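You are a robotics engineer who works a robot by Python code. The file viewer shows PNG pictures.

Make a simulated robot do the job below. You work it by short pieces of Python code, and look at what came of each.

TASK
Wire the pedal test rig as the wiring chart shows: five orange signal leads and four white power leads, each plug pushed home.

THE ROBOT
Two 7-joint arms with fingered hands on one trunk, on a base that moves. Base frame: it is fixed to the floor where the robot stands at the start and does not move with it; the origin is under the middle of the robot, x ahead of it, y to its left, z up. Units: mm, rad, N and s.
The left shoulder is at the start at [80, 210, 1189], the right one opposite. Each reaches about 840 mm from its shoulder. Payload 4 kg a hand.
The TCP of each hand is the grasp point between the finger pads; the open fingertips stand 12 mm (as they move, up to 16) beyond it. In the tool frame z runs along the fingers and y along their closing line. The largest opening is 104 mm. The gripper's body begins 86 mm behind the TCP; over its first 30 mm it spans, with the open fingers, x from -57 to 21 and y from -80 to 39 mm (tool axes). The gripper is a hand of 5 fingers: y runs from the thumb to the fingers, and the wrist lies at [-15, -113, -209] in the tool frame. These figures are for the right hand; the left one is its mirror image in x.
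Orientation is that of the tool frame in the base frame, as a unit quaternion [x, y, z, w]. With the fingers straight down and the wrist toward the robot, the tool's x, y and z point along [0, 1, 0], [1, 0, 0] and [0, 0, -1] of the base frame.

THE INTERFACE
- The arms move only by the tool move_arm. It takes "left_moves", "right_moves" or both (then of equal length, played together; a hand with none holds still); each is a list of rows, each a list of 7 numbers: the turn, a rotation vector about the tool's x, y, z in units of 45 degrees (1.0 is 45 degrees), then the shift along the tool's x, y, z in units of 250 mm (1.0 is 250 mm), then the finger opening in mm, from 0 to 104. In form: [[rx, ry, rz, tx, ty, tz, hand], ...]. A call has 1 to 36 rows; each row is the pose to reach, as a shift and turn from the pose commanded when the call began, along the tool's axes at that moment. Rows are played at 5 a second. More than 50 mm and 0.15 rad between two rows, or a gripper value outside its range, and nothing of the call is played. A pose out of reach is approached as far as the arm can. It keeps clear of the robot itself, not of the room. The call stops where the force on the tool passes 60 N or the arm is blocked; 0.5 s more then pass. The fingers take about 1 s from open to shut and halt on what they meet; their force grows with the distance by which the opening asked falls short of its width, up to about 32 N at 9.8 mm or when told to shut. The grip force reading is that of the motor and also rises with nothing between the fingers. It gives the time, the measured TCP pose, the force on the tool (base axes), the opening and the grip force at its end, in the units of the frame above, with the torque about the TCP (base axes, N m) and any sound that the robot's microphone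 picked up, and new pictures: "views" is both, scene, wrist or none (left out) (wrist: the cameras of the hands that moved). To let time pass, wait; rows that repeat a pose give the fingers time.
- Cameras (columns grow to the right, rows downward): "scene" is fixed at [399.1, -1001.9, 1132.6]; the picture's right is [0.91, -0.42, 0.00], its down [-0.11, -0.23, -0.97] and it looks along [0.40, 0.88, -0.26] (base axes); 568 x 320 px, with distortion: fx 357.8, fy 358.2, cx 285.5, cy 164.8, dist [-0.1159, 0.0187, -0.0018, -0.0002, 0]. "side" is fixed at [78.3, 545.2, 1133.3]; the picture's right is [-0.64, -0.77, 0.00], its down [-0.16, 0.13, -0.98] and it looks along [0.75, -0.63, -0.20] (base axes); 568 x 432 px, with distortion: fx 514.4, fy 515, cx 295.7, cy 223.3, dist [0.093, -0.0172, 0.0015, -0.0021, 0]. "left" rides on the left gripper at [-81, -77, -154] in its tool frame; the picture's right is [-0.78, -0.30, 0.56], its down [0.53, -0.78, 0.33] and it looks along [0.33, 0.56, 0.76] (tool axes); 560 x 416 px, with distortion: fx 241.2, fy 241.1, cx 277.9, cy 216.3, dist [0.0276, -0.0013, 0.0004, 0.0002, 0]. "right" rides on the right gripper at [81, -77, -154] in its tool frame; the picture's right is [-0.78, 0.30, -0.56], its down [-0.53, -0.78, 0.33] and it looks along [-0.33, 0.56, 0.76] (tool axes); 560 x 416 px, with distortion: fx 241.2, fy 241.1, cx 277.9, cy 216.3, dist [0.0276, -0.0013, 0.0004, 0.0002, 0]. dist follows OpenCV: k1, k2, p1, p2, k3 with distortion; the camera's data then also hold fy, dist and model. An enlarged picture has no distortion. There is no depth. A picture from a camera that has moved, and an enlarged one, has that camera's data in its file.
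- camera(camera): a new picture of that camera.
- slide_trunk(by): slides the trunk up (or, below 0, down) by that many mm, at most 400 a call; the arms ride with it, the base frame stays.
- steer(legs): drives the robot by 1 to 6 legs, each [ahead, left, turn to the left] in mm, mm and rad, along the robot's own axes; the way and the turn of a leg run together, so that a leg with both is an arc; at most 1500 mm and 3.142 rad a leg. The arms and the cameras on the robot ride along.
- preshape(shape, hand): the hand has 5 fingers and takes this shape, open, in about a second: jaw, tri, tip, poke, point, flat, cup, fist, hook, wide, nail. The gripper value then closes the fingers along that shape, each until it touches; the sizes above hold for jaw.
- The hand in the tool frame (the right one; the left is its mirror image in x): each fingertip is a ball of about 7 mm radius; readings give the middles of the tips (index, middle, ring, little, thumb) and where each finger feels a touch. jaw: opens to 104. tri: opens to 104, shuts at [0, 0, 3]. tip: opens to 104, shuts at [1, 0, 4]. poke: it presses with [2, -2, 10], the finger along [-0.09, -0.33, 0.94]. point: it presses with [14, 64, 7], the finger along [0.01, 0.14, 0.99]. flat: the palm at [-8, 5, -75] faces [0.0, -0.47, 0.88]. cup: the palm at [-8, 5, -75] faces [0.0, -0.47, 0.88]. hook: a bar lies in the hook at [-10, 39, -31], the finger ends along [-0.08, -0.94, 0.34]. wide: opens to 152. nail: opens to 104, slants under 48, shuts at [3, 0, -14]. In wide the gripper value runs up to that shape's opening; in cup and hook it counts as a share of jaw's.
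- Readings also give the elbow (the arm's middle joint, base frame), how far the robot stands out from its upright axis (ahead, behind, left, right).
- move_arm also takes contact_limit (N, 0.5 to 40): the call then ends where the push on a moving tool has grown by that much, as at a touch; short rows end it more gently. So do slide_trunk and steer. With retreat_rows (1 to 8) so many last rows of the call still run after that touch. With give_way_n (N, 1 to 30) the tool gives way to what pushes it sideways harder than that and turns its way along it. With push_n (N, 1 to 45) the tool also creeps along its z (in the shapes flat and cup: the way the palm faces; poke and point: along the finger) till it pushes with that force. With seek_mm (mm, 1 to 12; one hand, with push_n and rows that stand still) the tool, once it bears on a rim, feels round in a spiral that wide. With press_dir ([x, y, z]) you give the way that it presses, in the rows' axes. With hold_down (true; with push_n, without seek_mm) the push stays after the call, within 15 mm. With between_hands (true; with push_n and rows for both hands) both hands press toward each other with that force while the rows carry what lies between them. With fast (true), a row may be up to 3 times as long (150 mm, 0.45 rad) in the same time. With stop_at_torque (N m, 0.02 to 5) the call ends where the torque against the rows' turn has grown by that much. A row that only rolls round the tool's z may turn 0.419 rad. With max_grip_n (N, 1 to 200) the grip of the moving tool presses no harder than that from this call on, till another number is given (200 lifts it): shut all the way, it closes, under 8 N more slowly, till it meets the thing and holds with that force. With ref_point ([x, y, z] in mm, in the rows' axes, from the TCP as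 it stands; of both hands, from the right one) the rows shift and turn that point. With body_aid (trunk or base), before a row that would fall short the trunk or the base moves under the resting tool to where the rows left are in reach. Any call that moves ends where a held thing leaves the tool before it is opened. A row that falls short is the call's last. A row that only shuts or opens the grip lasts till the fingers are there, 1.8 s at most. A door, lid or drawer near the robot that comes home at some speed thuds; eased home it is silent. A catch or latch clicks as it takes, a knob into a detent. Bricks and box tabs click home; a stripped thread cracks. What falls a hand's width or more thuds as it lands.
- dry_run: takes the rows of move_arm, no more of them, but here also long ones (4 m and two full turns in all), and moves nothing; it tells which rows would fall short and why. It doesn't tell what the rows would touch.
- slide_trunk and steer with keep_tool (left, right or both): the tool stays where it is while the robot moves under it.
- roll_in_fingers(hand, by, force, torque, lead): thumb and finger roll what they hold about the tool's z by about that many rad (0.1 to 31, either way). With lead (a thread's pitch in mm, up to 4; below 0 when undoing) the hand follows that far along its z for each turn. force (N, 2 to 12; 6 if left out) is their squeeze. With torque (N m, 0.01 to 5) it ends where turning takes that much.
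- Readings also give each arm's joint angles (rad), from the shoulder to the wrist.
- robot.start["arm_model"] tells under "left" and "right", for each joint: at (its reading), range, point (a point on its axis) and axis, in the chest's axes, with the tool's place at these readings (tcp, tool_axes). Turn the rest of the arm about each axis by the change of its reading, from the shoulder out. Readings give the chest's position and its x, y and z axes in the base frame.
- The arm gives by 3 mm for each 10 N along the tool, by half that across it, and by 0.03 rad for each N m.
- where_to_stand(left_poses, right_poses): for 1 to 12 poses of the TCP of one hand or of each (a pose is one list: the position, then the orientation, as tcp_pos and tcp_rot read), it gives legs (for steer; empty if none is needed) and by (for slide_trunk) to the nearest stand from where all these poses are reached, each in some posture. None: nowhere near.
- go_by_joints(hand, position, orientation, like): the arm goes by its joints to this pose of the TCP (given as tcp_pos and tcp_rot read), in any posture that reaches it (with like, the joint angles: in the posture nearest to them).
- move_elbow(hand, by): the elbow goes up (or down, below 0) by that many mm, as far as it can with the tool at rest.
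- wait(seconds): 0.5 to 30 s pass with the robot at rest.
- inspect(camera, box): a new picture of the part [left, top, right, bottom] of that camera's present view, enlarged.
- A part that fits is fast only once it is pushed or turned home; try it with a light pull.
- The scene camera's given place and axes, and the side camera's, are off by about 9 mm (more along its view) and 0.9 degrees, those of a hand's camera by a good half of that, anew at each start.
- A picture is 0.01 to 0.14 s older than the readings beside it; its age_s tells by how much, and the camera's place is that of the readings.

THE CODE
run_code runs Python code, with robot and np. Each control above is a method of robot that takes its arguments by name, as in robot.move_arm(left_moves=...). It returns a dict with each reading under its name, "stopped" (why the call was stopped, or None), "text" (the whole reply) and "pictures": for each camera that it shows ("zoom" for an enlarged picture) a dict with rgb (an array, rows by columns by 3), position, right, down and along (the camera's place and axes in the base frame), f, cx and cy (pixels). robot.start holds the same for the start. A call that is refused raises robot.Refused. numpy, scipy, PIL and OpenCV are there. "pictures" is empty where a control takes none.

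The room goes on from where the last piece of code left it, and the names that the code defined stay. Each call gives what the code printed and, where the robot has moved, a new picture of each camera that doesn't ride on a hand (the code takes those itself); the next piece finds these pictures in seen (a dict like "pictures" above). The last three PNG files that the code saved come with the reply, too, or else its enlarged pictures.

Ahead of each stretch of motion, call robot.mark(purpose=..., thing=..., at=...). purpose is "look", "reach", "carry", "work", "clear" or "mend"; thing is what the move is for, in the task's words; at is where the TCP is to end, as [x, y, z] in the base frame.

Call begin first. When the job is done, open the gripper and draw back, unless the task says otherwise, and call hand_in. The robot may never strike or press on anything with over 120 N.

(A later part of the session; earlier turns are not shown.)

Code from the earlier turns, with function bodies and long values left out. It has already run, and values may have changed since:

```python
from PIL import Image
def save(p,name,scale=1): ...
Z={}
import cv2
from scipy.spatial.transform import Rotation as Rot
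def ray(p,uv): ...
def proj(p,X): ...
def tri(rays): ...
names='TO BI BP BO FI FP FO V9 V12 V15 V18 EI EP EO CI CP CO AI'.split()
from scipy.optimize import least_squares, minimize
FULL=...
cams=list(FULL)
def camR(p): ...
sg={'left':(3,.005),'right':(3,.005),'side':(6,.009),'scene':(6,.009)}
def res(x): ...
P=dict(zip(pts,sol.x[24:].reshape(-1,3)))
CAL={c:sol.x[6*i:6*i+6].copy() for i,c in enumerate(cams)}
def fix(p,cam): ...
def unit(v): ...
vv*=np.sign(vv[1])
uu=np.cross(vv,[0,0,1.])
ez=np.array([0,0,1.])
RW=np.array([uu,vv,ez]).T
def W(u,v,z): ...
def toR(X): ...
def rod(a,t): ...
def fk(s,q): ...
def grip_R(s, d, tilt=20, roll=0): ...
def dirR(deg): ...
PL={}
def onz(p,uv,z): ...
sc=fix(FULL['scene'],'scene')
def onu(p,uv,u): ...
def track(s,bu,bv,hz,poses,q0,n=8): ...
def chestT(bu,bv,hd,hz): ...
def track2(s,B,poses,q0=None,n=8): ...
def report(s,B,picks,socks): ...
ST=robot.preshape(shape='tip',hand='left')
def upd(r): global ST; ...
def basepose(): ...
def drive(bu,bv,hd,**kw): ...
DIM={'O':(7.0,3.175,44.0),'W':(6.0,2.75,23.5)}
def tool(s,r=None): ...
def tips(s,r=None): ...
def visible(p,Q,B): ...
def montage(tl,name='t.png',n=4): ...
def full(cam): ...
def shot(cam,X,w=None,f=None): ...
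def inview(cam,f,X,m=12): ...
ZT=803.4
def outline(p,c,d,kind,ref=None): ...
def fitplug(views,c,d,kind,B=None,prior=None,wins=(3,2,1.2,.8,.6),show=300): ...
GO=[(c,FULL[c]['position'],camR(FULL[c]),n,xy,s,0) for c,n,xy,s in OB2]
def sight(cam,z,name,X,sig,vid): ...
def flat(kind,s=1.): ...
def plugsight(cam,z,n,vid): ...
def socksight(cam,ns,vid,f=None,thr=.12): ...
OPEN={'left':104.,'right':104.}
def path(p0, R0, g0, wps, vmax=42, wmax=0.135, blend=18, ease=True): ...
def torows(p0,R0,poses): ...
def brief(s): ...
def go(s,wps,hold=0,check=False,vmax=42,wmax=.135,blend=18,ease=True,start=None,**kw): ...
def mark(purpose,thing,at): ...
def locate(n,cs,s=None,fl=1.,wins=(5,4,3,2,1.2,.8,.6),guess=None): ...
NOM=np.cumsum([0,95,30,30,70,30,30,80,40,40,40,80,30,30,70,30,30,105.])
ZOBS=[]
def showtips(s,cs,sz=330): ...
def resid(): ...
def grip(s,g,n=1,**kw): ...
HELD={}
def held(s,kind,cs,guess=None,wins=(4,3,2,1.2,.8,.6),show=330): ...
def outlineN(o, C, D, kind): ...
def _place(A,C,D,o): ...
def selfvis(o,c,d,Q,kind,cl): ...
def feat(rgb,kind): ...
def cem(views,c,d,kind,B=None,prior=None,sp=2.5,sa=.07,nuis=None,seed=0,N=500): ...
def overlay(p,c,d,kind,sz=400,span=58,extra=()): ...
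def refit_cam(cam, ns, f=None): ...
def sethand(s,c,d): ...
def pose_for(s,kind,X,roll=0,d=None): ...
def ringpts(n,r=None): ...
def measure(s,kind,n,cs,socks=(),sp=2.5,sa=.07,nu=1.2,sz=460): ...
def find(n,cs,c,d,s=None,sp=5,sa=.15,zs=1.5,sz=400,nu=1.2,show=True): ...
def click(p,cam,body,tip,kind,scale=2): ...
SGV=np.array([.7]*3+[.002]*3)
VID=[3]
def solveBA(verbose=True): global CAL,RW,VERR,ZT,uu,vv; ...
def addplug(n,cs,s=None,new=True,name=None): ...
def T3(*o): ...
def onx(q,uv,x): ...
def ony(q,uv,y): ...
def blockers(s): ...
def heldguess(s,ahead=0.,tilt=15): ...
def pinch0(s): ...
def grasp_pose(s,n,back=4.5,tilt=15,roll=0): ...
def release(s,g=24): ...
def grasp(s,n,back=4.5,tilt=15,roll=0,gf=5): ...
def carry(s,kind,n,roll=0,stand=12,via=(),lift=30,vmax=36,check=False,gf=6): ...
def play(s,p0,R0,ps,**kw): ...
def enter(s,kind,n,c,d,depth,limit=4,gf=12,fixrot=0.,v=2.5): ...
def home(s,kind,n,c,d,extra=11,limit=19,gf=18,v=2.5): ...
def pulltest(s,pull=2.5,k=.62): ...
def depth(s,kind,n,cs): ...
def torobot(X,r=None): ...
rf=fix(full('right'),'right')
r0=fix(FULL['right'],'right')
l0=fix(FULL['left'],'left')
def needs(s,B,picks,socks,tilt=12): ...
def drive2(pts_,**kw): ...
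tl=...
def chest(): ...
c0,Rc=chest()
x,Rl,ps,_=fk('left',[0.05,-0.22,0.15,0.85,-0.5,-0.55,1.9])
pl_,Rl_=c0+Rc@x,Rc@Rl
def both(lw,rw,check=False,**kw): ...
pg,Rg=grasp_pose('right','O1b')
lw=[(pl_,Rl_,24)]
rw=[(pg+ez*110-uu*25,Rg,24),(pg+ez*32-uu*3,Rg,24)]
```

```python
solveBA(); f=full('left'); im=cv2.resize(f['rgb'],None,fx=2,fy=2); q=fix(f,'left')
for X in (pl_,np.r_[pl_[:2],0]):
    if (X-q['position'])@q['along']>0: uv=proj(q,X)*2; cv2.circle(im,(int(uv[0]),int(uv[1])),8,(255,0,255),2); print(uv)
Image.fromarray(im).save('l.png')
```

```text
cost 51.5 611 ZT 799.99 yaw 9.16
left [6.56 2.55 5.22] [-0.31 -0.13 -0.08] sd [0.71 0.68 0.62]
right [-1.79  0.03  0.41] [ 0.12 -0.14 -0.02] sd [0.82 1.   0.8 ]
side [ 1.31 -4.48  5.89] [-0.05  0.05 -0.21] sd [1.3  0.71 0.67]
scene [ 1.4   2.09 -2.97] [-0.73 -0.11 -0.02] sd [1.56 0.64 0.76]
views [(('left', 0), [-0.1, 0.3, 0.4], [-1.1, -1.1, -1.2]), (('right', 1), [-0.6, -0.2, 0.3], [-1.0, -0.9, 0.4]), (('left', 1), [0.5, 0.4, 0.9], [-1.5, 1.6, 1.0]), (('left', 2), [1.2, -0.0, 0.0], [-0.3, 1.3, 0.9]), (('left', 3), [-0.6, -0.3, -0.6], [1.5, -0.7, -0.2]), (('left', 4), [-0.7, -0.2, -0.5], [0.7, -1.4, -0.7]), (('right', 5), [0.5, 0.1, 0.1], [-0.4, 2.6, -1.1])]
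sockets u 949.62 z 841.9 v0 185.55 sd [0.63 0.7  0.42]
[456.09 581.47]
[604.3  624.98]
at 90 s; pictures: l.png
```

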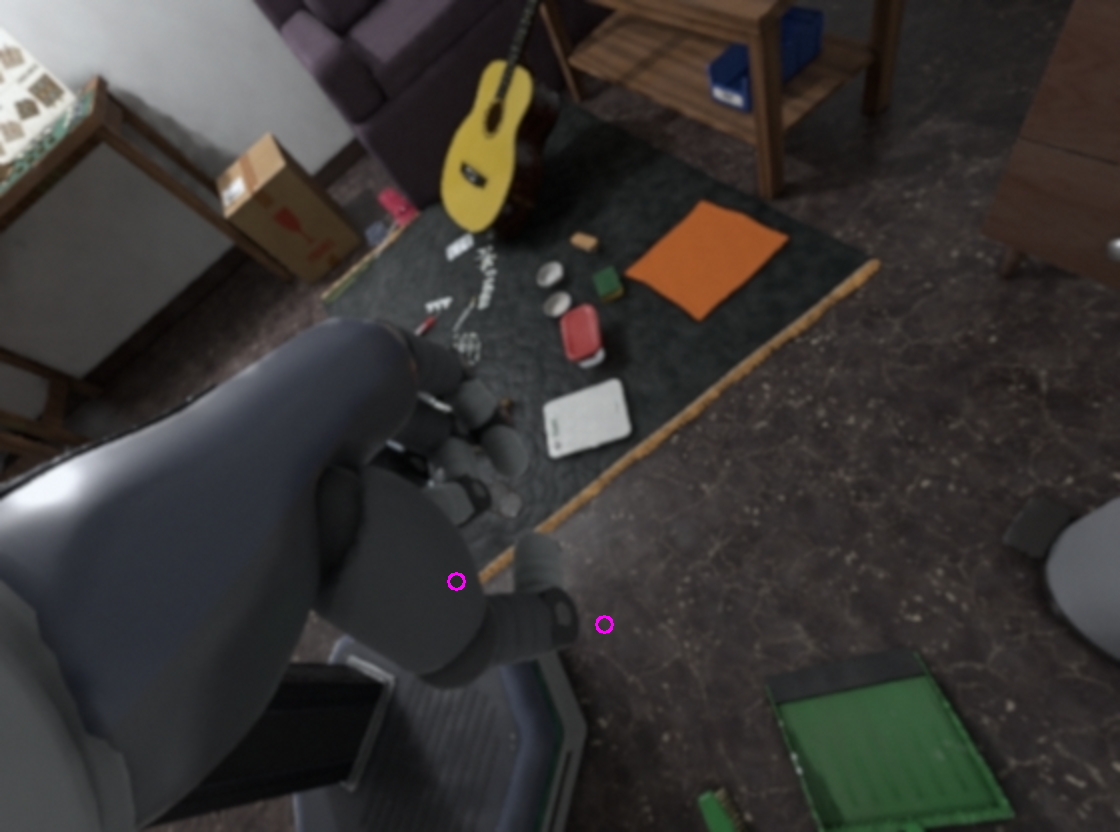

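```python
PL['O1b']=(P['O1bc'],PL['O1b'][1]); pg,Rg=grasp_pose('right','O1b')
both(lw,[(pg+ez*110-uu*25,Rg,24),(pg+ez*32-uu*4,Rg,24)])
t=find('O1b',['right'],*PL['O1b'],'right',zs=.5,sp=2.5,sa=.05,show=False)+find('O1a',['right'],P['O1ac'],PL['O1a'][1],'right',zs=.5,sp=2.5,sa=.05,show=False); montage(t)
save(full('right'),'r.png',2); save(shot('side',PL['O1b'][0]+ez*20,120),'a.png',2); print(ST['right_fingertips'])
```

```text
[95.4] left stop=None tcp(rig)=[234.4 508.6 547.1] F=[ 0.5 -0.1  0.3] w=24.1 gf=0.1 tips=[-2.4, 19.0, -14.2],[-1.7, -20.1, -14.4] q=[0.005, -0.222, 0.188, 0.843, -0.483, -0.538, 1.901] elb=[ 116.  301. 1013.]
   > left joints allow a turn about the tool's z of: [1.222, -1.396]
   > right joints allow a turn about the tool's z of: [2.793, -2.269]
[95.4] right stop=None tcp(rig)=[882.5 112.5 829.1] F=[ 0.4  0.3 -0.4] w=24.1 gf=0.1 tips=[1.7, 19.2, -13.0],[2.0, -20.3, -15.0] q=[1.527, 0.239, -1.054, 1.459, 0.3, -0.892, 0.272] elb=[ 474.  -23. 1006.]
   > left joints allow a turn about the tool's z of: [1.222, -1.396]
   > right joints allow a turn about the tool's z of: [2.793, -2.269]
O1b [884.18 113.57 806.68] yaw 89.4 pitch 0.1 moved [-0.77 -0.65 -0.28] {} [1.13]
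O1a [927.96 112.99 806.81] yaw 89.6 pitch 0.3 moved [-0.75 -0.77 -0.2 ] {} [1.16]
[[1.7, 19.2, -13.0], [-9.2, -4.0, -46.7], [-25.0, -7.2, -54.5], [-37.2, -7.8, -62.0], [2.0, -20.3, -15.0]]
at 95 s; pictures: scene, side, t.png, r.png, a.png
```

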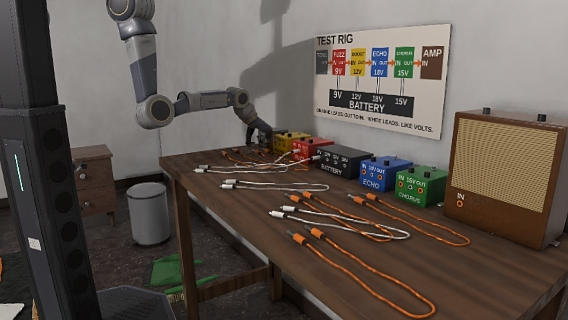

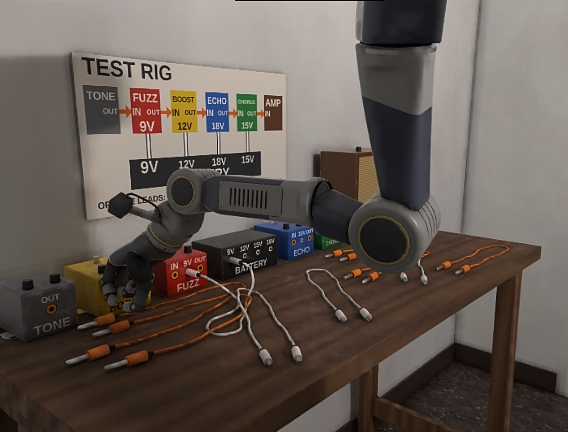

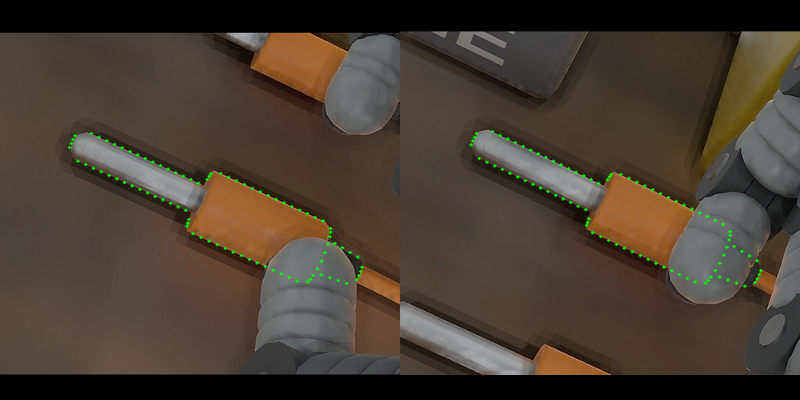

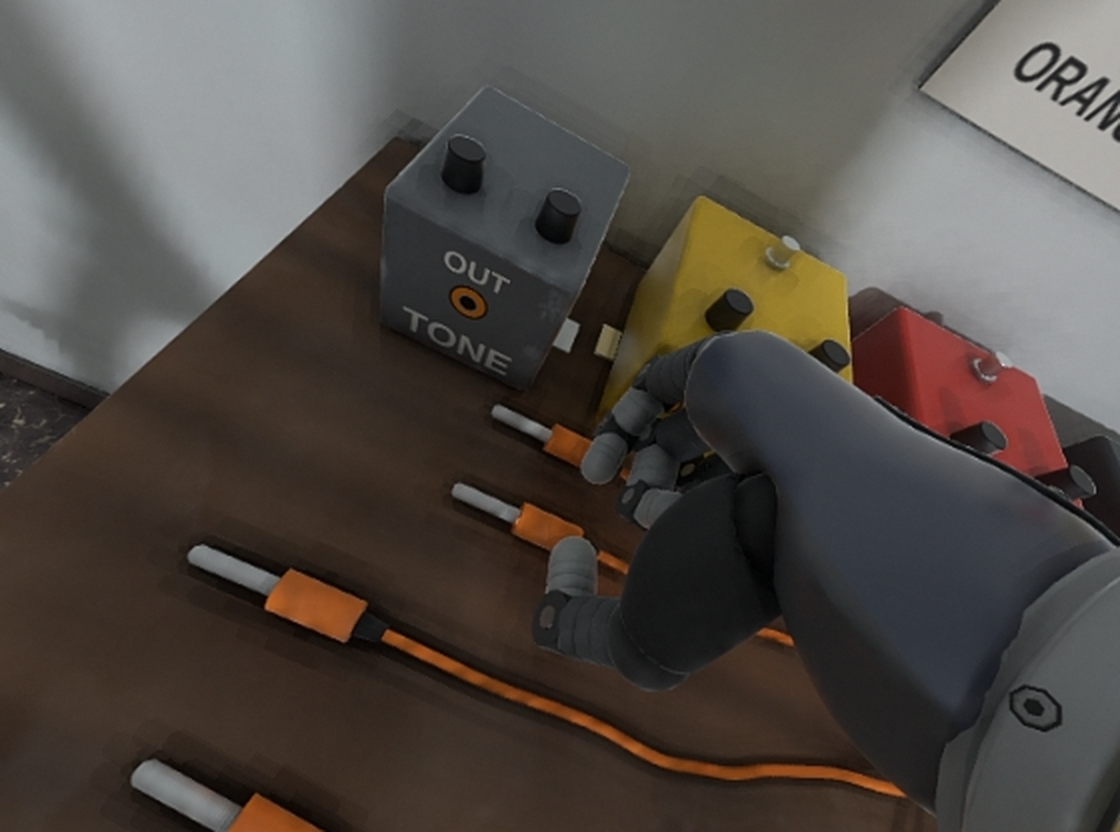

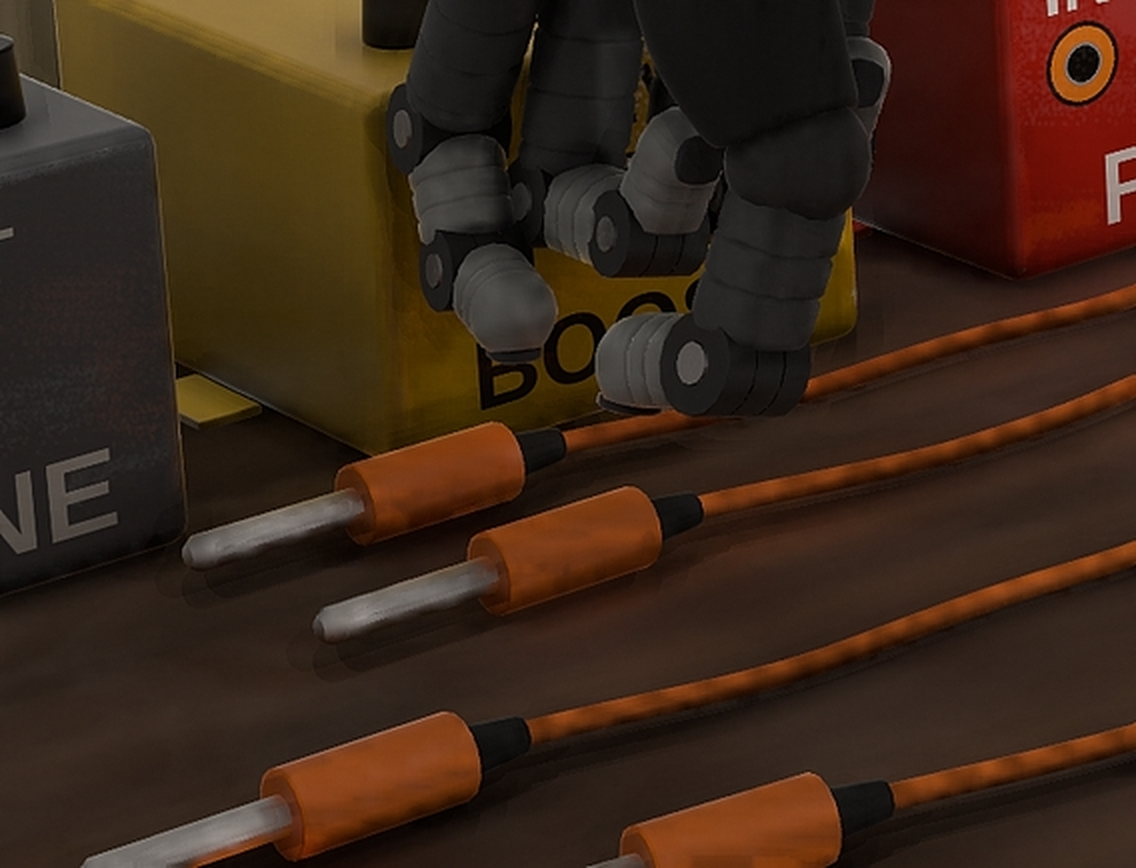

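```python
def pinch0(s): return np.array([2.7 if s=='right' else -3.3,-1.0,-12.3])
def grasp(s,n,back=4.5,tilt=15,roll=0,gf=5,side=0):
    pg,Rg=grasp_pose(s,n,back,tilt,roll); g=OPEN[s]; pg=pg+Rg[:,1]*side
    go(s,[(pg+ez*14,Rg,g),(pg-ez*5,Rg,g)],vmax=5,ease=False,blend=3,contact_limit=3)
    e=(tool(s)[0]-pg)@RW; print('touch at',e)
    if e[2]>2.6 or e[2]<-4.5: print('NOT AT THE TABLE'); return False
    return pinch(s,n,gf)
def pinch(s,n,gf=5):
    grip(s,0,n=2,max_grip_n=gf,push_n=3,press_dir=[float(x) for x in tool(s)[1].T@(-ez)])
    p,Rt=tool(s); c,d=PL[n]; ch=Rt.T@(c-p); dh_=Rt.T@d; dh_[1]=0; dh_=unit(dh_)
    HELD[s]=(pinch0(s)+dh_*((ch-pinch0(s))@dh_),dh_); print('guess',HELD[s]); return ST[s+'_gripper_width']>2
ok=grasp('right','O1b',side=-3.5)
save(shot('side',PL['O1b'][0]+ez*10,110),'a.png',2); save(shot('right',PL['O1b'][0],200),'r.png',2)
```

```text
[97.8] right stop=stopped in row 9 (right hand): the force on the tool changed by as much as was asked; the commanded pose now lies on the row's line, as far along as the tool got tcp(rig)=[882.  107.7 793.1] F=[-0.3 -0.2 -0.4] w=24.1 gf=0.0 tips=[1.7, 19.2, -13.0],[2.0, -20.3, -15.0] q=[1.52, 0.225, -1.042, 1.347, 0.321, -0.78, 0.22] elb=[ 468.  -18. 1005.]
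   > right joints allow a turn about the tool's z of: [2.443, -1.92]
   > stopped in row 9 (right hand): the force on the tool changed by as much as was asked; the commanded pose now lies on the row's line, as far along as the tool got
touch at [ 0.34 -2.   -0.31]
[99.6] right stop=None tcp(rig)=[880.4 108.  792.6] F=[-0.1 -0.3  3.8] w=9.3 gf=4.9 tips=[2.7, 11.5, -13.7],[3.0, -14.5, -16.1] q=[1.52, 0.223, -1.042, 1.342, 0.321, -0.771, 0.218] elb=[ 468.  -18. 1005.]
   > right_touch: [[2.0, 7.8, -12.8], -, -, -, [3.2, -7.6, -15.0]]
   > right joints allow a turn about the tool's z of: [2.443, -1.92]
guess (array([  8.64,  -1.  , -10.72]), array([0.97, 0.  , 0.26]))
at 100 s; pictures: scene, side, a.png, r.png
```

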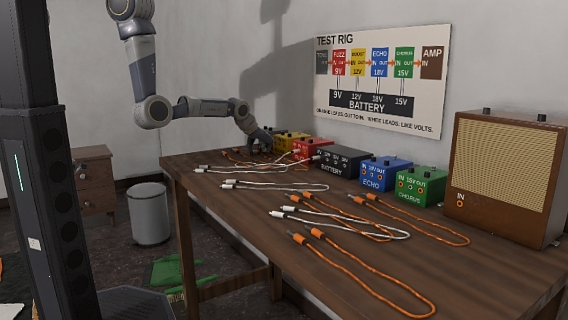

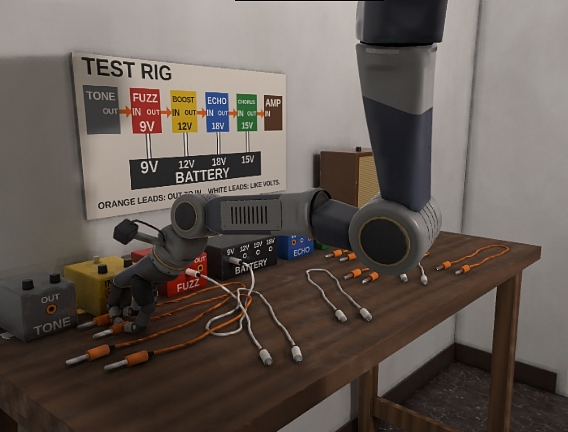

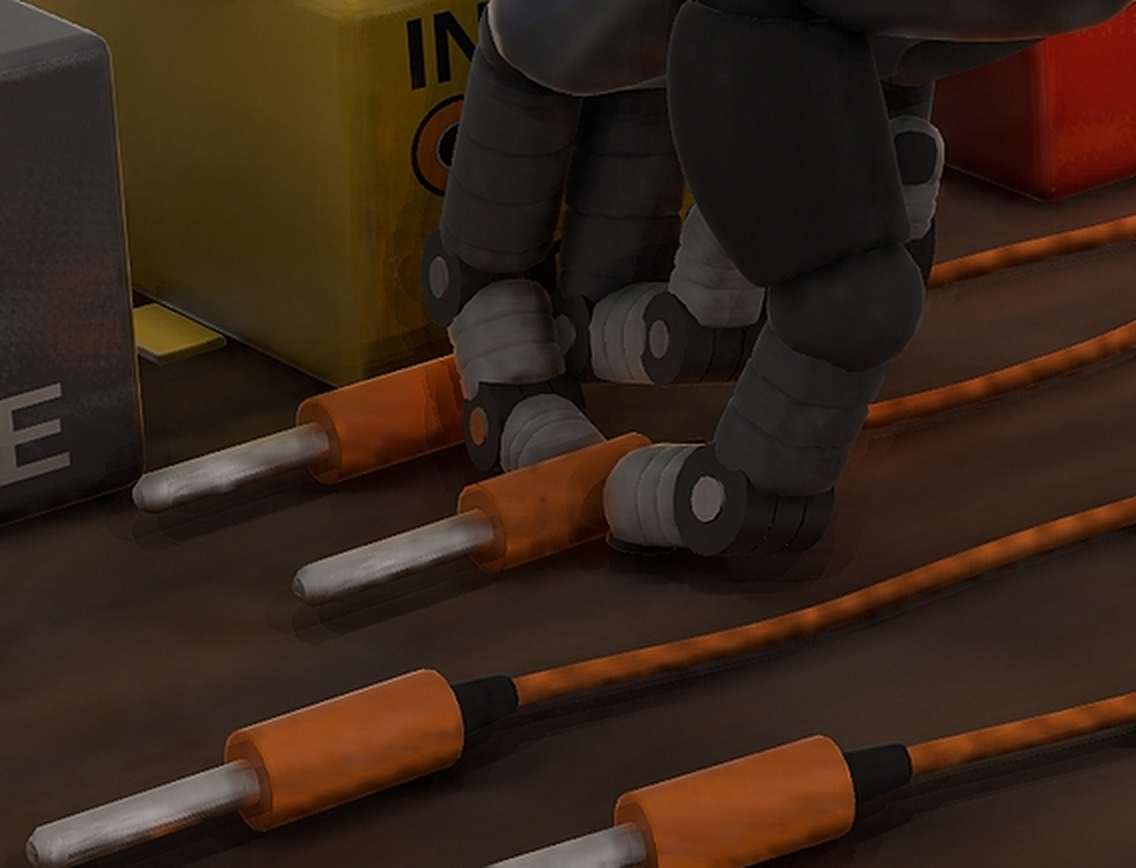

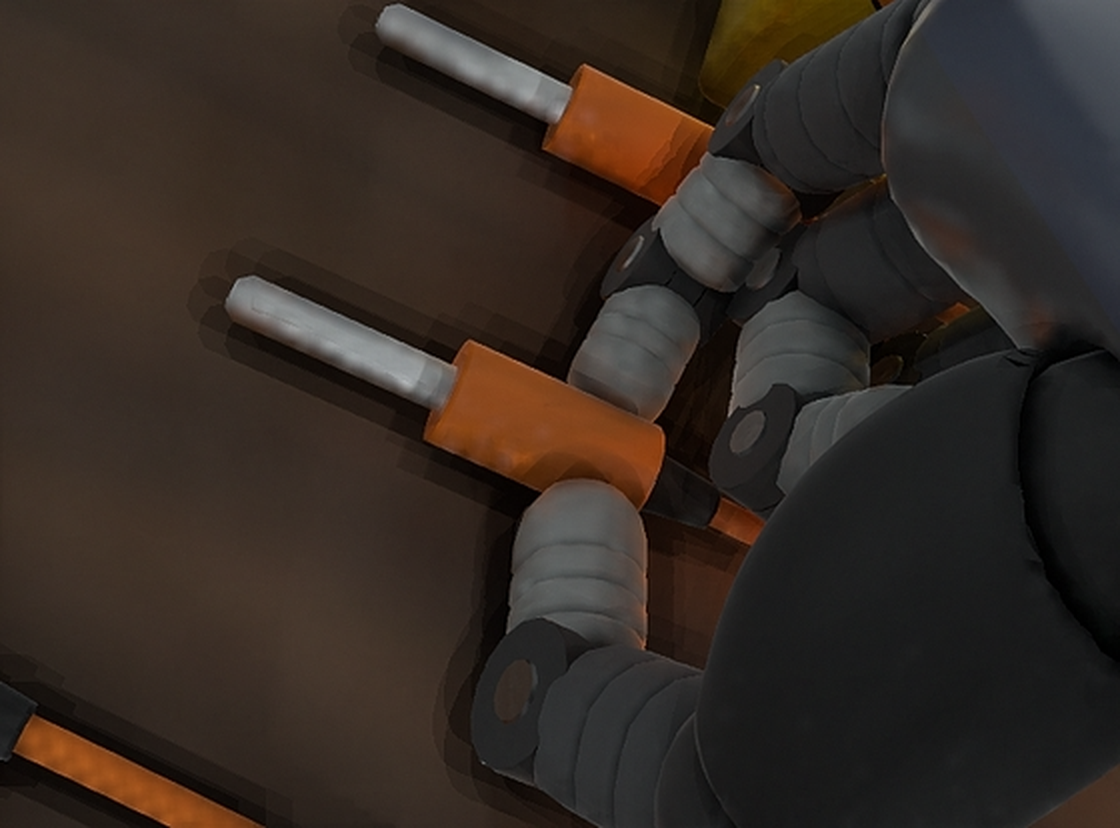

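```python
mark('carry','orange signal lead plug',P['FO']-uu*60)
via=[(W(858,40,858),.45),(W(858,-70,862),.85)]
carry('right','O','FO',roll=-30,via=via,check=True)
carry('right','O','FO',roll=-30,via=via,gf=9)
c,d=measure('right','O','FO',['right','side','scene'],sa=.1); save(full('right'),'r.png',2)
```

```text
15 rows; every row is in reach
right fingertips at the last pose, as now bent (base frame): [[894.0, 32.0, 835.0], [874.0, 23.0, 875.0], [856.0, 21.0, 880.0], [845.0, 18.0, 881.0], [891.0, 52.0, 850.0]]
[103.6] right stop=None tcp(rig)=[888.8 -92.9 828.3] F=[-0.1  0.3  0.1] w=8.3 gf=9.3 tips=[3.2, 10.1, -14.3],[2.6, -13.8, -16.0] q=[1.435, 0.464, -0.634, 1.239, 0.164, -1.401, 1.576] elb=[ 527.  -55. 1025.]
   > right_touch: [[3.1, 4.9, -13.3], -, -, -, [1.8, -8.3, -13.9]]
   > right joints allow a turn about the tool's z of: [1.396, -2.618]
in hand [  8.13  -5.09 -11.06] tilt -15.0 skew -0.9
tip-socket (u,v,z) [-11.64   5.08  -0.12] yaw 0.8 pitch -0.1 {0: array([ 2.11, -2.45])} [0.75 1.16 0.54]
at 104 s; pictures: scene, side, t.png, r.png
```

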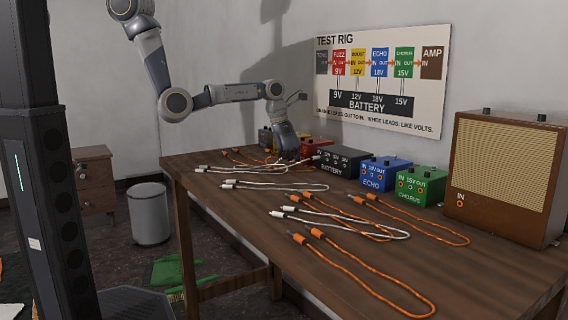

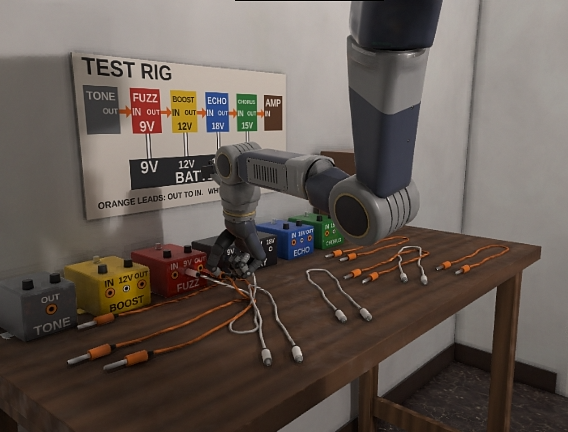

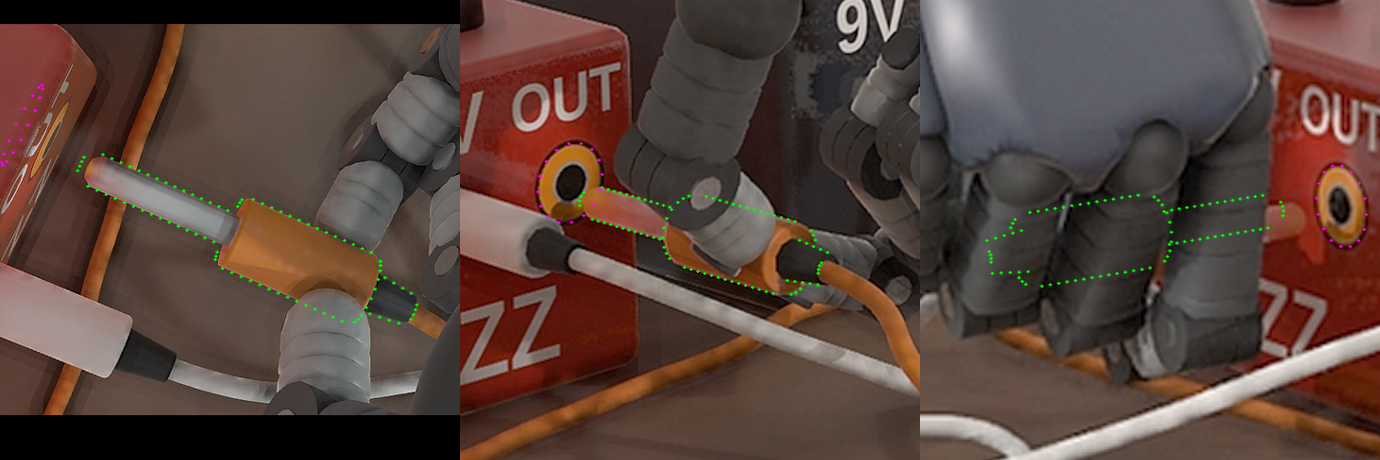

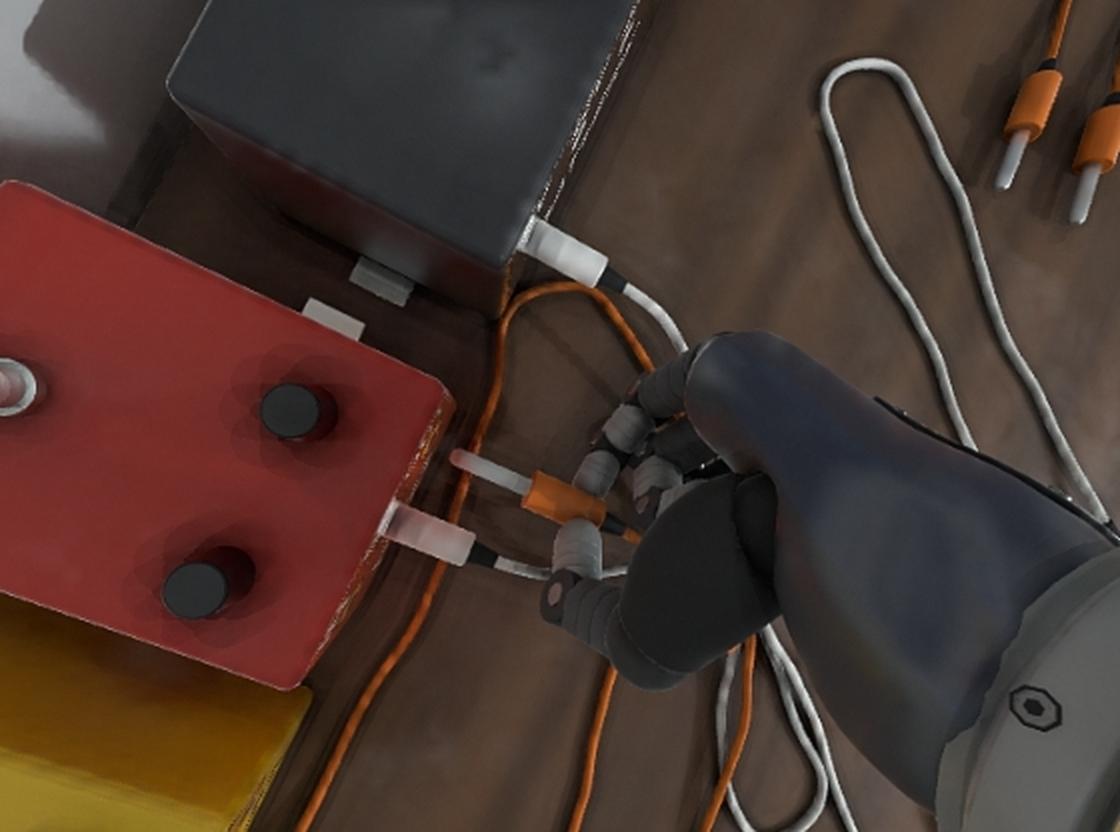

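```python
def addplug(n,cs,s=None,new=True,name=None,sp=3,thr=.7):
    if new: VID[0]+=1
    c,d=PL[n]; nm=name or f'{n}_{VID[0]}'; P.setdefault(nm,c.copy()); tl=[]
    for cam in cs:
        f=full(cam)
        if not inview(cam,f,c): continue
        z=shot(cam,c+d*(10 if n[0]=='O' else 0),f=f); zf=fix(z,cam); dep=unit(c-zf['position'])
        c2,d2,_,per=cem([zf],c,d,n[0],B=blockers(s) if s else None,sp=sp if cam in('left','right') else 1.5,sa=.01,prior=lambda C,D:(((C-c)@dep)/1.5)**2); tl.append(overlay(zf,c2,d2,n[0],200))
        print(cam,n,toR(c2-c),per)
        if per[0]>thr: sight(cam,z,nm,c2,.2/np.linalg.norm(c-z['position'])+.15/z['f'],VID[0])
    return tl
PL['WFP']=(P['FP']-uu*13.9,uu); PL['WV9']=(P['V9']-uu*13.9,uu)
tl=addplug('WFP',['right','side'],'right',name='WFP_in',sp=6)+addplug('WV9',['right','scene'],'right',new=False,name='WV9_in',sp=6)
for n in ('O4a','O4b'):
    PL[n]=(P[n+'c'],unit([PL[n][1][0]-.025,PL[n][1][1],0])); tl+=addplug(n,['right'],'right',new=False,name=n+'c',sp=6)
montage(tl,'t0.png',n=6)
```

```text
right WFP [-5.54  0.06 -1.05] [1.1]
side WFP [-0.3  -0.04 -0.16] [1.42]
right WV9 [-5.46  0.63 -1.31] [1.05]
scene WV9 [-0.26  0.13 -0.18] [1.31]
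right O4a [-4.87  1.41 -0.26] [0.95]
right O4b [-4.86  1.2  -0.33] [0.92]
at 104 s; pictures: t0.png
```

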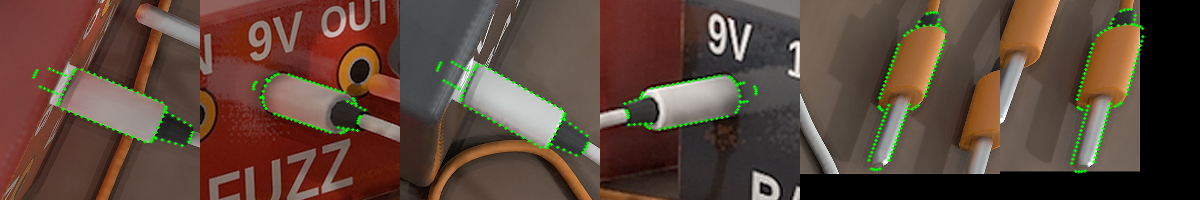

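```python
REL={'WFP_in':('FP',-13.9),'WV9_in':('V9',-13.9)}
def solveBA(verbose=True):
    global CAL,ZT,uu,vv,RW,VERR
    ns=sorted({o[3] for o in GO}); ix={n:i for i,n in enumerate(ns)}; vs=sorted({(o[0],o[6]) for o in GO if o[0] in('left','right')},key=lambda v:v[1]); iv={v:i for i,v in enumerate(vs)}
    ci=np.array([cams.index(o[0]) for o in GO]); pos=np.array([o[1] for o in GO]); Rn=np.array([o[2] for o in GO]); pi=np.array([ix[o[3]] for o in GO]); xy=np.array([o[4] for o in GO]); s=np.array([o[5] for o in GO]); vi=np.array([iv.get((o[0],o[6]),len(vs)) for o in GO])
    X0=np.array([P[n] for n in ns]); nv=len(vs); si=[ix[n] for n in names]; fl=[n for n in ns if n[-1]=='c' and n[:2]!='W1']; fi=[ix[n] for n in fl]; fr=np.array([DIM[n[0]][0] for n in fl])
    kn=[n for n in ns if n in REL]; ki=[ix[n] for n in kn]; kj=[ix[REL[n][0]] for n in kn]; ko=np.array([REL[n][1]*uu for n in kn])
    sgc=np.array([[sg[c][0]]*3+[sg[c][1]]*3 for c in cams])
    def f(x):
        C=x[:24].reshape(4,6); V=np.vstack([x[24:24+6*nv].reshape(nv,6),np.zeros(6)]); X=x[24+6*nv:].reshape(-1,3); T=C[ci]+V[vi]
        d=np.einsum('nji,nj->ni',Rn,X[pi]-pos)-T[:,:3]; d=Rot.from_rotvec(-T[:,3:]).apply(d)
        zf=X[fi,2]-fr; Sx=X[si]; a_=unit(Sx[-1]-Sx[0]); e=Sx-NOM[:,None]*a_; e=e-e.mean(0)
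        return np.concatenate([((d[:,:2]/d[:,2:]-xy)/s[:,None]).ravel(),(C/sgc).ravel(),(V[:-1]/SGV).ravel(),(Sx[:,2]-Sx[:,2].mean())/.05,(zf-zf.mean())/.15,(e[:,:2]/.1).ravel(),((X[ki]-X[kj]-ko)/.25).ravel(),[(zf.mean()-z_)/s_ for z_,s_ in ZOBS]])
    so=least_squares(f,np.r_[np.concatenate([CAL[c] for c in cams]),np.zeros(6*nv),X0.ravel()],loss='soft_l1',f_scale=2,x_scale='jac',max_nfev=40)
    CAL={c:so.x[6*i:6*i+6].copy() for i,c in enumerate(cams)}; X=so.x[24+6*nv:].reshape(-1,3); P.update(dict(zip(ns,X))); ZT=float((X[fi,2]-fr).mean())
    Sx=X[si]; vv=unit(np.r_[np.linalg.svd(Sx[:,:2]-Sx[:,:2].mean(0))[2][0],0]); vv*=np.sign(vv[1]); uu=np.cross(vv,ez); RW=np.array([uu,vv,ez]).T
    VERR={v:so.x[24+6*i:30+6*i] for v,i in iv.items()}
    if verbose:
        print('cost',round(so.cost,1),len(so.fun),'ZT',round(ZT,2),'yaw',np.degrees(np.arctan2(uu[1],uu[0])).round(3))
        for i,c in enumerate(cams): print(c,CAL[c][:3],np.degrees(CAL[c][3:]))
        print('views',[(v,so.x[24+6*i:27+6*i].round(1).tolist(),(so.x[27+6*i:30+6*i]*1e3).round(1).tolist()) for v,i in iv.items()][-9:])
        print('sockets u',toR(Sx)[:,0].mean().round(2),'z',Sx[:,2].mean().round(2),'v0',(toR(Sx)[:,1]+NOM).mean().round(2))
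sg['left']=(4,.005); sg['right']=(4,.005); solveBA()
def fixv(z,cam,vid):
    q=fix(z,cam)
    if (cam,vid) not in VERR: return q
    c=CAL[cam]+VERR[cam,vid]; Rc=camR(z); q['position']=z['position']+Rc@c[:3]; q['right'],q['down'],q['along']=(Rc@Rot.from_rotvec(c[3:]).as_matrix()).T; return q
def measure(s,kind,n,cs,sp=2.5,sa=.07,nu=1.5,sz=460,vid=None,ref=None):
    p,Rt=tool(s); c=p+Rt@HELD[s][0]; d=Rt@HELD[s][1]; vs_=[]; nuis=[]; zr=None
    for cam in cs:
        f=full(cam)
        if not inview(cam,f,c): continue
        z=shot(cam,c+d*(20 if kind=='O' else 8),f=f); q=0
        if cam in('left','right'):
            q=nu if vid is None else .3
            if ref and inview(cam,f,P[ref]-uu*14): zr=(len(vs_),fix(shot(cam,P[ref]-uu*14,f=f),cam))
        vs_.append(fixv(z,cam,vid)); nuis.append(q)
    if zr:
        kr='O' if ref[1] in 'IO' else 'W'; cr=P[ref]-uu*13.9; dep=unit(cr-zr[1]['position'])
        c2,d2,_,per=cem([zr[1]],cr,uu,kr,B=blockers(s),sp=3,sa=.01,prior=lambda C,D:(((C-cr)@dep)/.5)**2); print('ref',ref,toR(c2-cr),per)
        if per[0]>.7: vs_[zr[0]]['position']=vs_[zr[0]]['position']-(c2-cr); nuis[zr[0]]=.4
    c,d,nn,per=cem(vs_,c,d,kind,B=blockers(s),nuis=nuis,sp=sp,sa=sa); sethand(s,c,d); tip=c+d*DIM[kind][2]
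    print('tip-socket (u,v,z)',toR(tip-P[n]),'yaw',np.degrees(np.arctan2(d@vv,d@uu)).round(1),'pitch',np.degrees(np.arcsin(d[2])).round(1),nn,per)
    for i in nn: vs_[i]['position']=vs_[i]['position']-(nn[i][0]*vs_[i]['right']+nn[i][1]*vs_[i]['down'])
    montage([overlay(z,c,d,kind,sz,span=70 if kind=='W' else 68,extra=[ringpts(n)]) for z in vs_],n=3)
    return c,d
HELD['right']=(np.array([8.6,-1,-10.7]),HELD['right'][1])
c,d=measure('right','O','FO',['right','side','scene'],sa=.1,vid=VID[0])
```

```text
cost 59.7 635 ZT 799.85 yaw 9.16
left [5.94 3.58 5.17] [-0.31 -0.09 -0.08]
right [-3.47 -0.22 -0.87] [ 0.13 -0.15 -0.04]
side [ 1.21 -4.17  4.68] [-0.06  0.06 -0.22]
scene [-0.05  1.9  -2.74] [-0.74 -0.11 -0.  ]
views [(('right', 0), [0.5, 0.4, -0.1], [1.1, -1.5, 0.8]), (('left', 0), [0.0, 0.5, 0.3], [-1.4, -1.1, -1.1]), (('right', 1), [-0.0, 0.2, 0.3], [-2.3, 0.1, 0.0]), (('left', 1), [0.8, 0.6, 0.7], [-1.8, 2.2, 0.9]), (('left', 2), [1.2, 0.1, -0.2], [-0.5, 1.3, 1.0]), (('left', 3), [-0.6, -0.2, -0.9], [1.2, -0.7, -0.2]), (('left', 4), [-1.2, -1.1, 0.1], [1.7, -1.9, -0.9]), (('right', 5), [0.6, 0.0, 0.3], [0.3, 3.6, -1.1]), (('right', 6), [-1.9, -0.8, -0.5], [1.0, -2.0, 0.1])]
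sockets u 948.61 z 841.68 v0 186.55
in hand [ 10.42  -2.6  -10.04] tilt -15.0 skew -1.1
tip-socket (u,v,z) [-8.17  2.25 -1.45] yaw 0.9 pitch -0.0 {0: array([ 0.12, -0.34])} [0.88 1.16 0.39]
at 104 s; pictures: t.png
```

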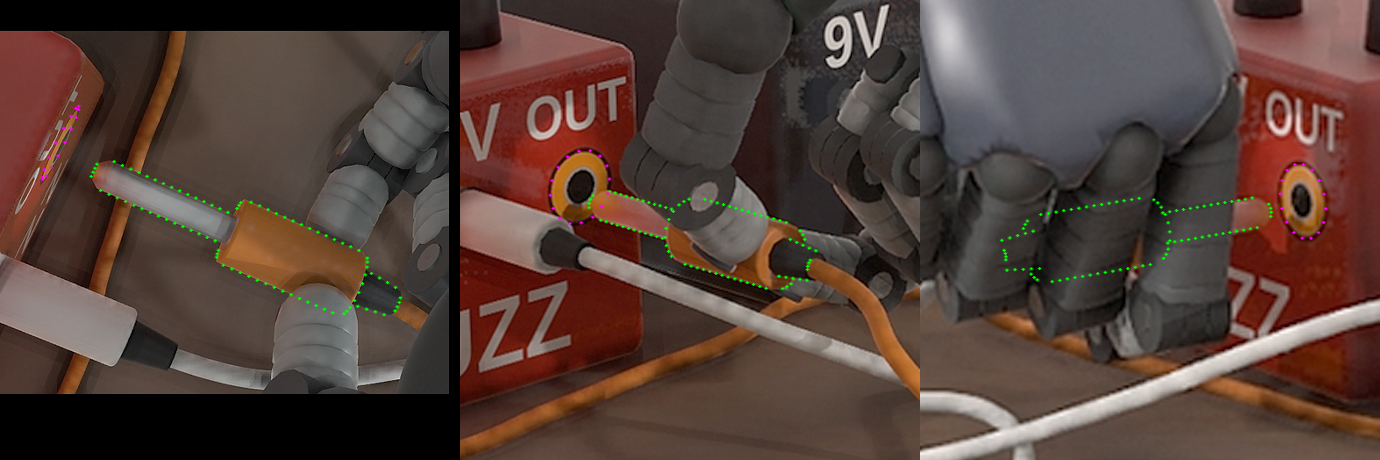

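```python
mark('work','orange signal lead plug into FUZZ OUT',P['FO']-uu*20)
enter('right','O','FO',c,d,29,gf=14,v=4)
c,d=measure('right','O','FO',['right','side','scene'],ref='FP')
```

```text
[105.4] right stop=stopped in row 7 (right hand): the force on the tool changed by as much as was asked; the commanded pose now lies on the row's line, as far along as the tool got tcp(rig)=[900.3 -96.  830.4] F=[-3.   0.8 -0.7] w=6.5 gf=14.2 tips=[8.3, 8.5, -13.8],[1.2, -13.8, -15.0] q=[1.428, 0.511, -0.656, 1.189, 0.194, -1.388, 1.59] elb=[ 537.  -63. 1032.]
   > right_touch: [[6.5, 5.4, -12.8], -, -, -, [3.7, -8.0, -14.2]]
   > right joints allow a turn about the tool's z of: [1.222, -2.618]
   > stopped in row 7 (right hand): the force on the tool changed by as much as was asked; the commanded pose now lies on the row's line, as far along as the tool got
advanced [11.44 -3.16  2.1 ]
ref FP [-2.08 -1.97 -0.3 ] [1.04]
in hand [ 10.83  -4.7  -10.79] tilt -7.5 skew -22.2
tip-socket (u,v,z) [-0.01 11.51 15.04] yaw 16.1 pitch 16.6 {0: array([-0.26,  0.32])} [0.9  0.8  0.68]
at 105 s; pictures: scene, side, t.png
```

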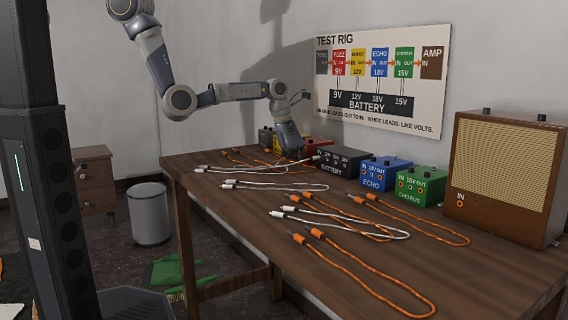

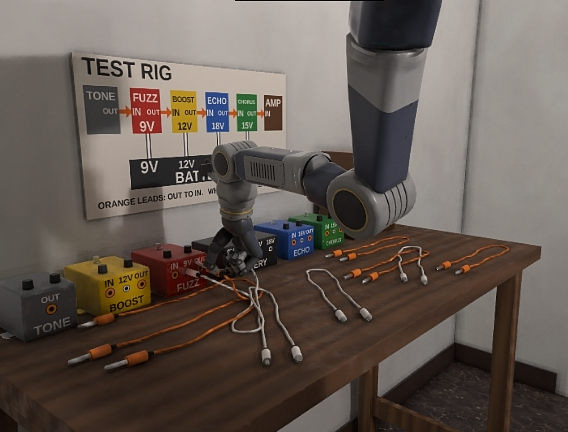

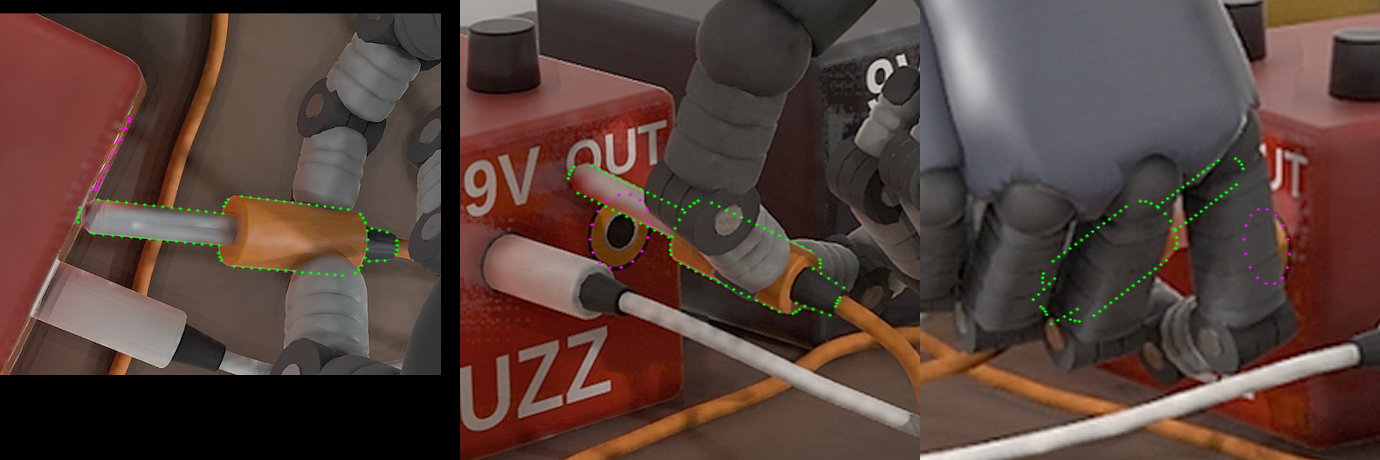

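```python
mark('mend','orange signal lead plug',P['FO']-uu*60)
p,Rt=tool('right'); go('right',[(p-uu*11,Rt,0)],vmax=4,hold=2,max_grip_n=6)
HELD['right']=(np.array([9.8,-3,-10.5]),unit([.96,-.2,.2]))
c,d=measure('right','O','FO',['right','side','scene'],ref='FP',sa=.18)
```

```text
[106.9] right stop=None tcp(rig)=[890.  -95.4 829.8] F=[ 0.2 -0.3  0. ] w=6.8 gf=6.4 tips=[3.7, 10.3, -13.0],[4.9, -14.3, -15.0] q=[1.456, 0.473, -0.656, 1.237, 0.176, -1.403, 1.574] elb=[ 524.  -59. 1026.]
   > right_touch: [[4.4, 5.2, -13.1], -, -, -, [3.6, -9.4, -12.7]]
   > right joints allow a turn about the tool's z of: [1.396, -2.618]
ref FP [-1.44 -2.32 -0.82] [1.08]
in hand [ 11.21  -1.23 -10.55] tilt -11.7 skew 6.2
tip-socket (u,v,z) [-6.77 -7.89 -0.6 ] yaw -7.1 pitch -0.8 {0: array([-0.28, -0.05])} [0.89 1.24 0.61]
at 107 s; pictures: scene, side, t.png
```

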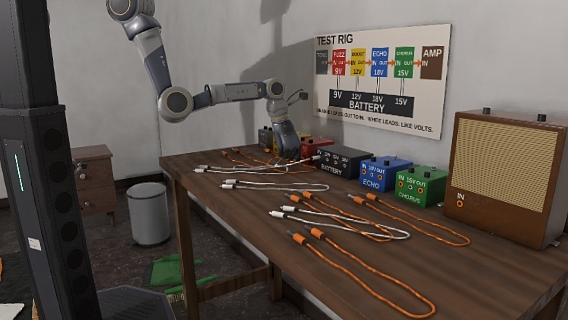

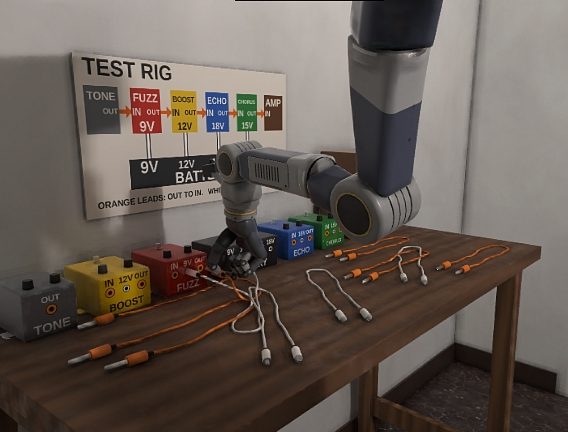

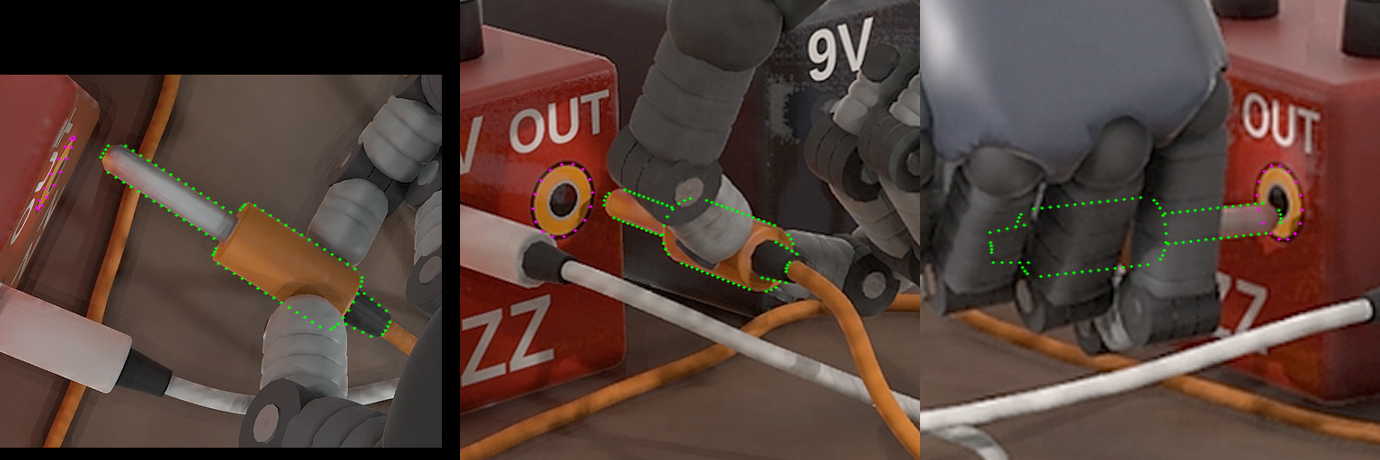

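```python
mark('work','orange signal lead plug into FUZZ OUT',P['FO']-uu*20)
def square(s,kind,n,c,d,stand=4,frac=1.):
    p,Rt=tool(s); tip=c+d*DIM[kind][2]; Rg=Rot.from_rotvec(np.cross(d,uu)*frac).as_matrix()@Rt
    go(s,[(P[n]-uu*stand-Rg@(Rt.T@(tip-p)),Rg,0)],vmax=5,wmax=.05,ease=False,hold=1)
square('right','O','FO',c,d,frac=.8)
c,d=measure('right','O','FO',['right','side','scene'],ref='FP')
```

```text
[107.9] right stop=None tcp(rig)=[893.4 -93.8 831.6] F=[ 0.6 -0.2 -0.1] w=6.9 gf=6.3 tips=[3.7, 10.3, -13.0],[4.7, -13.9, -15.4] q=[1.461, 0.487, -0.66, 1.222, 0.213, -1.382, 1.468] elb=[ 529.  -63. 1026.]
   > right_touch: [[4.6, 5.0, -12.9], -, -, -, [3.0, -7.9, -12.8]]
   > right joints allow a turn about the tool's z of: [1.222, -2.443]
ref FP [-1.58 -1.86 -0.72] [1.09]
in hand [10.38 -1.22 -9.24] tilt -12.0 skew 3.9
tip-socket (u,v,z) [-3.14  1.17  0.87] yaw 0.8 pitch 0.4 {0: array([-0.19,  0.47])} [0.94 1.19 0.31]
at 108 s; pictures: scene, side, t.png
```

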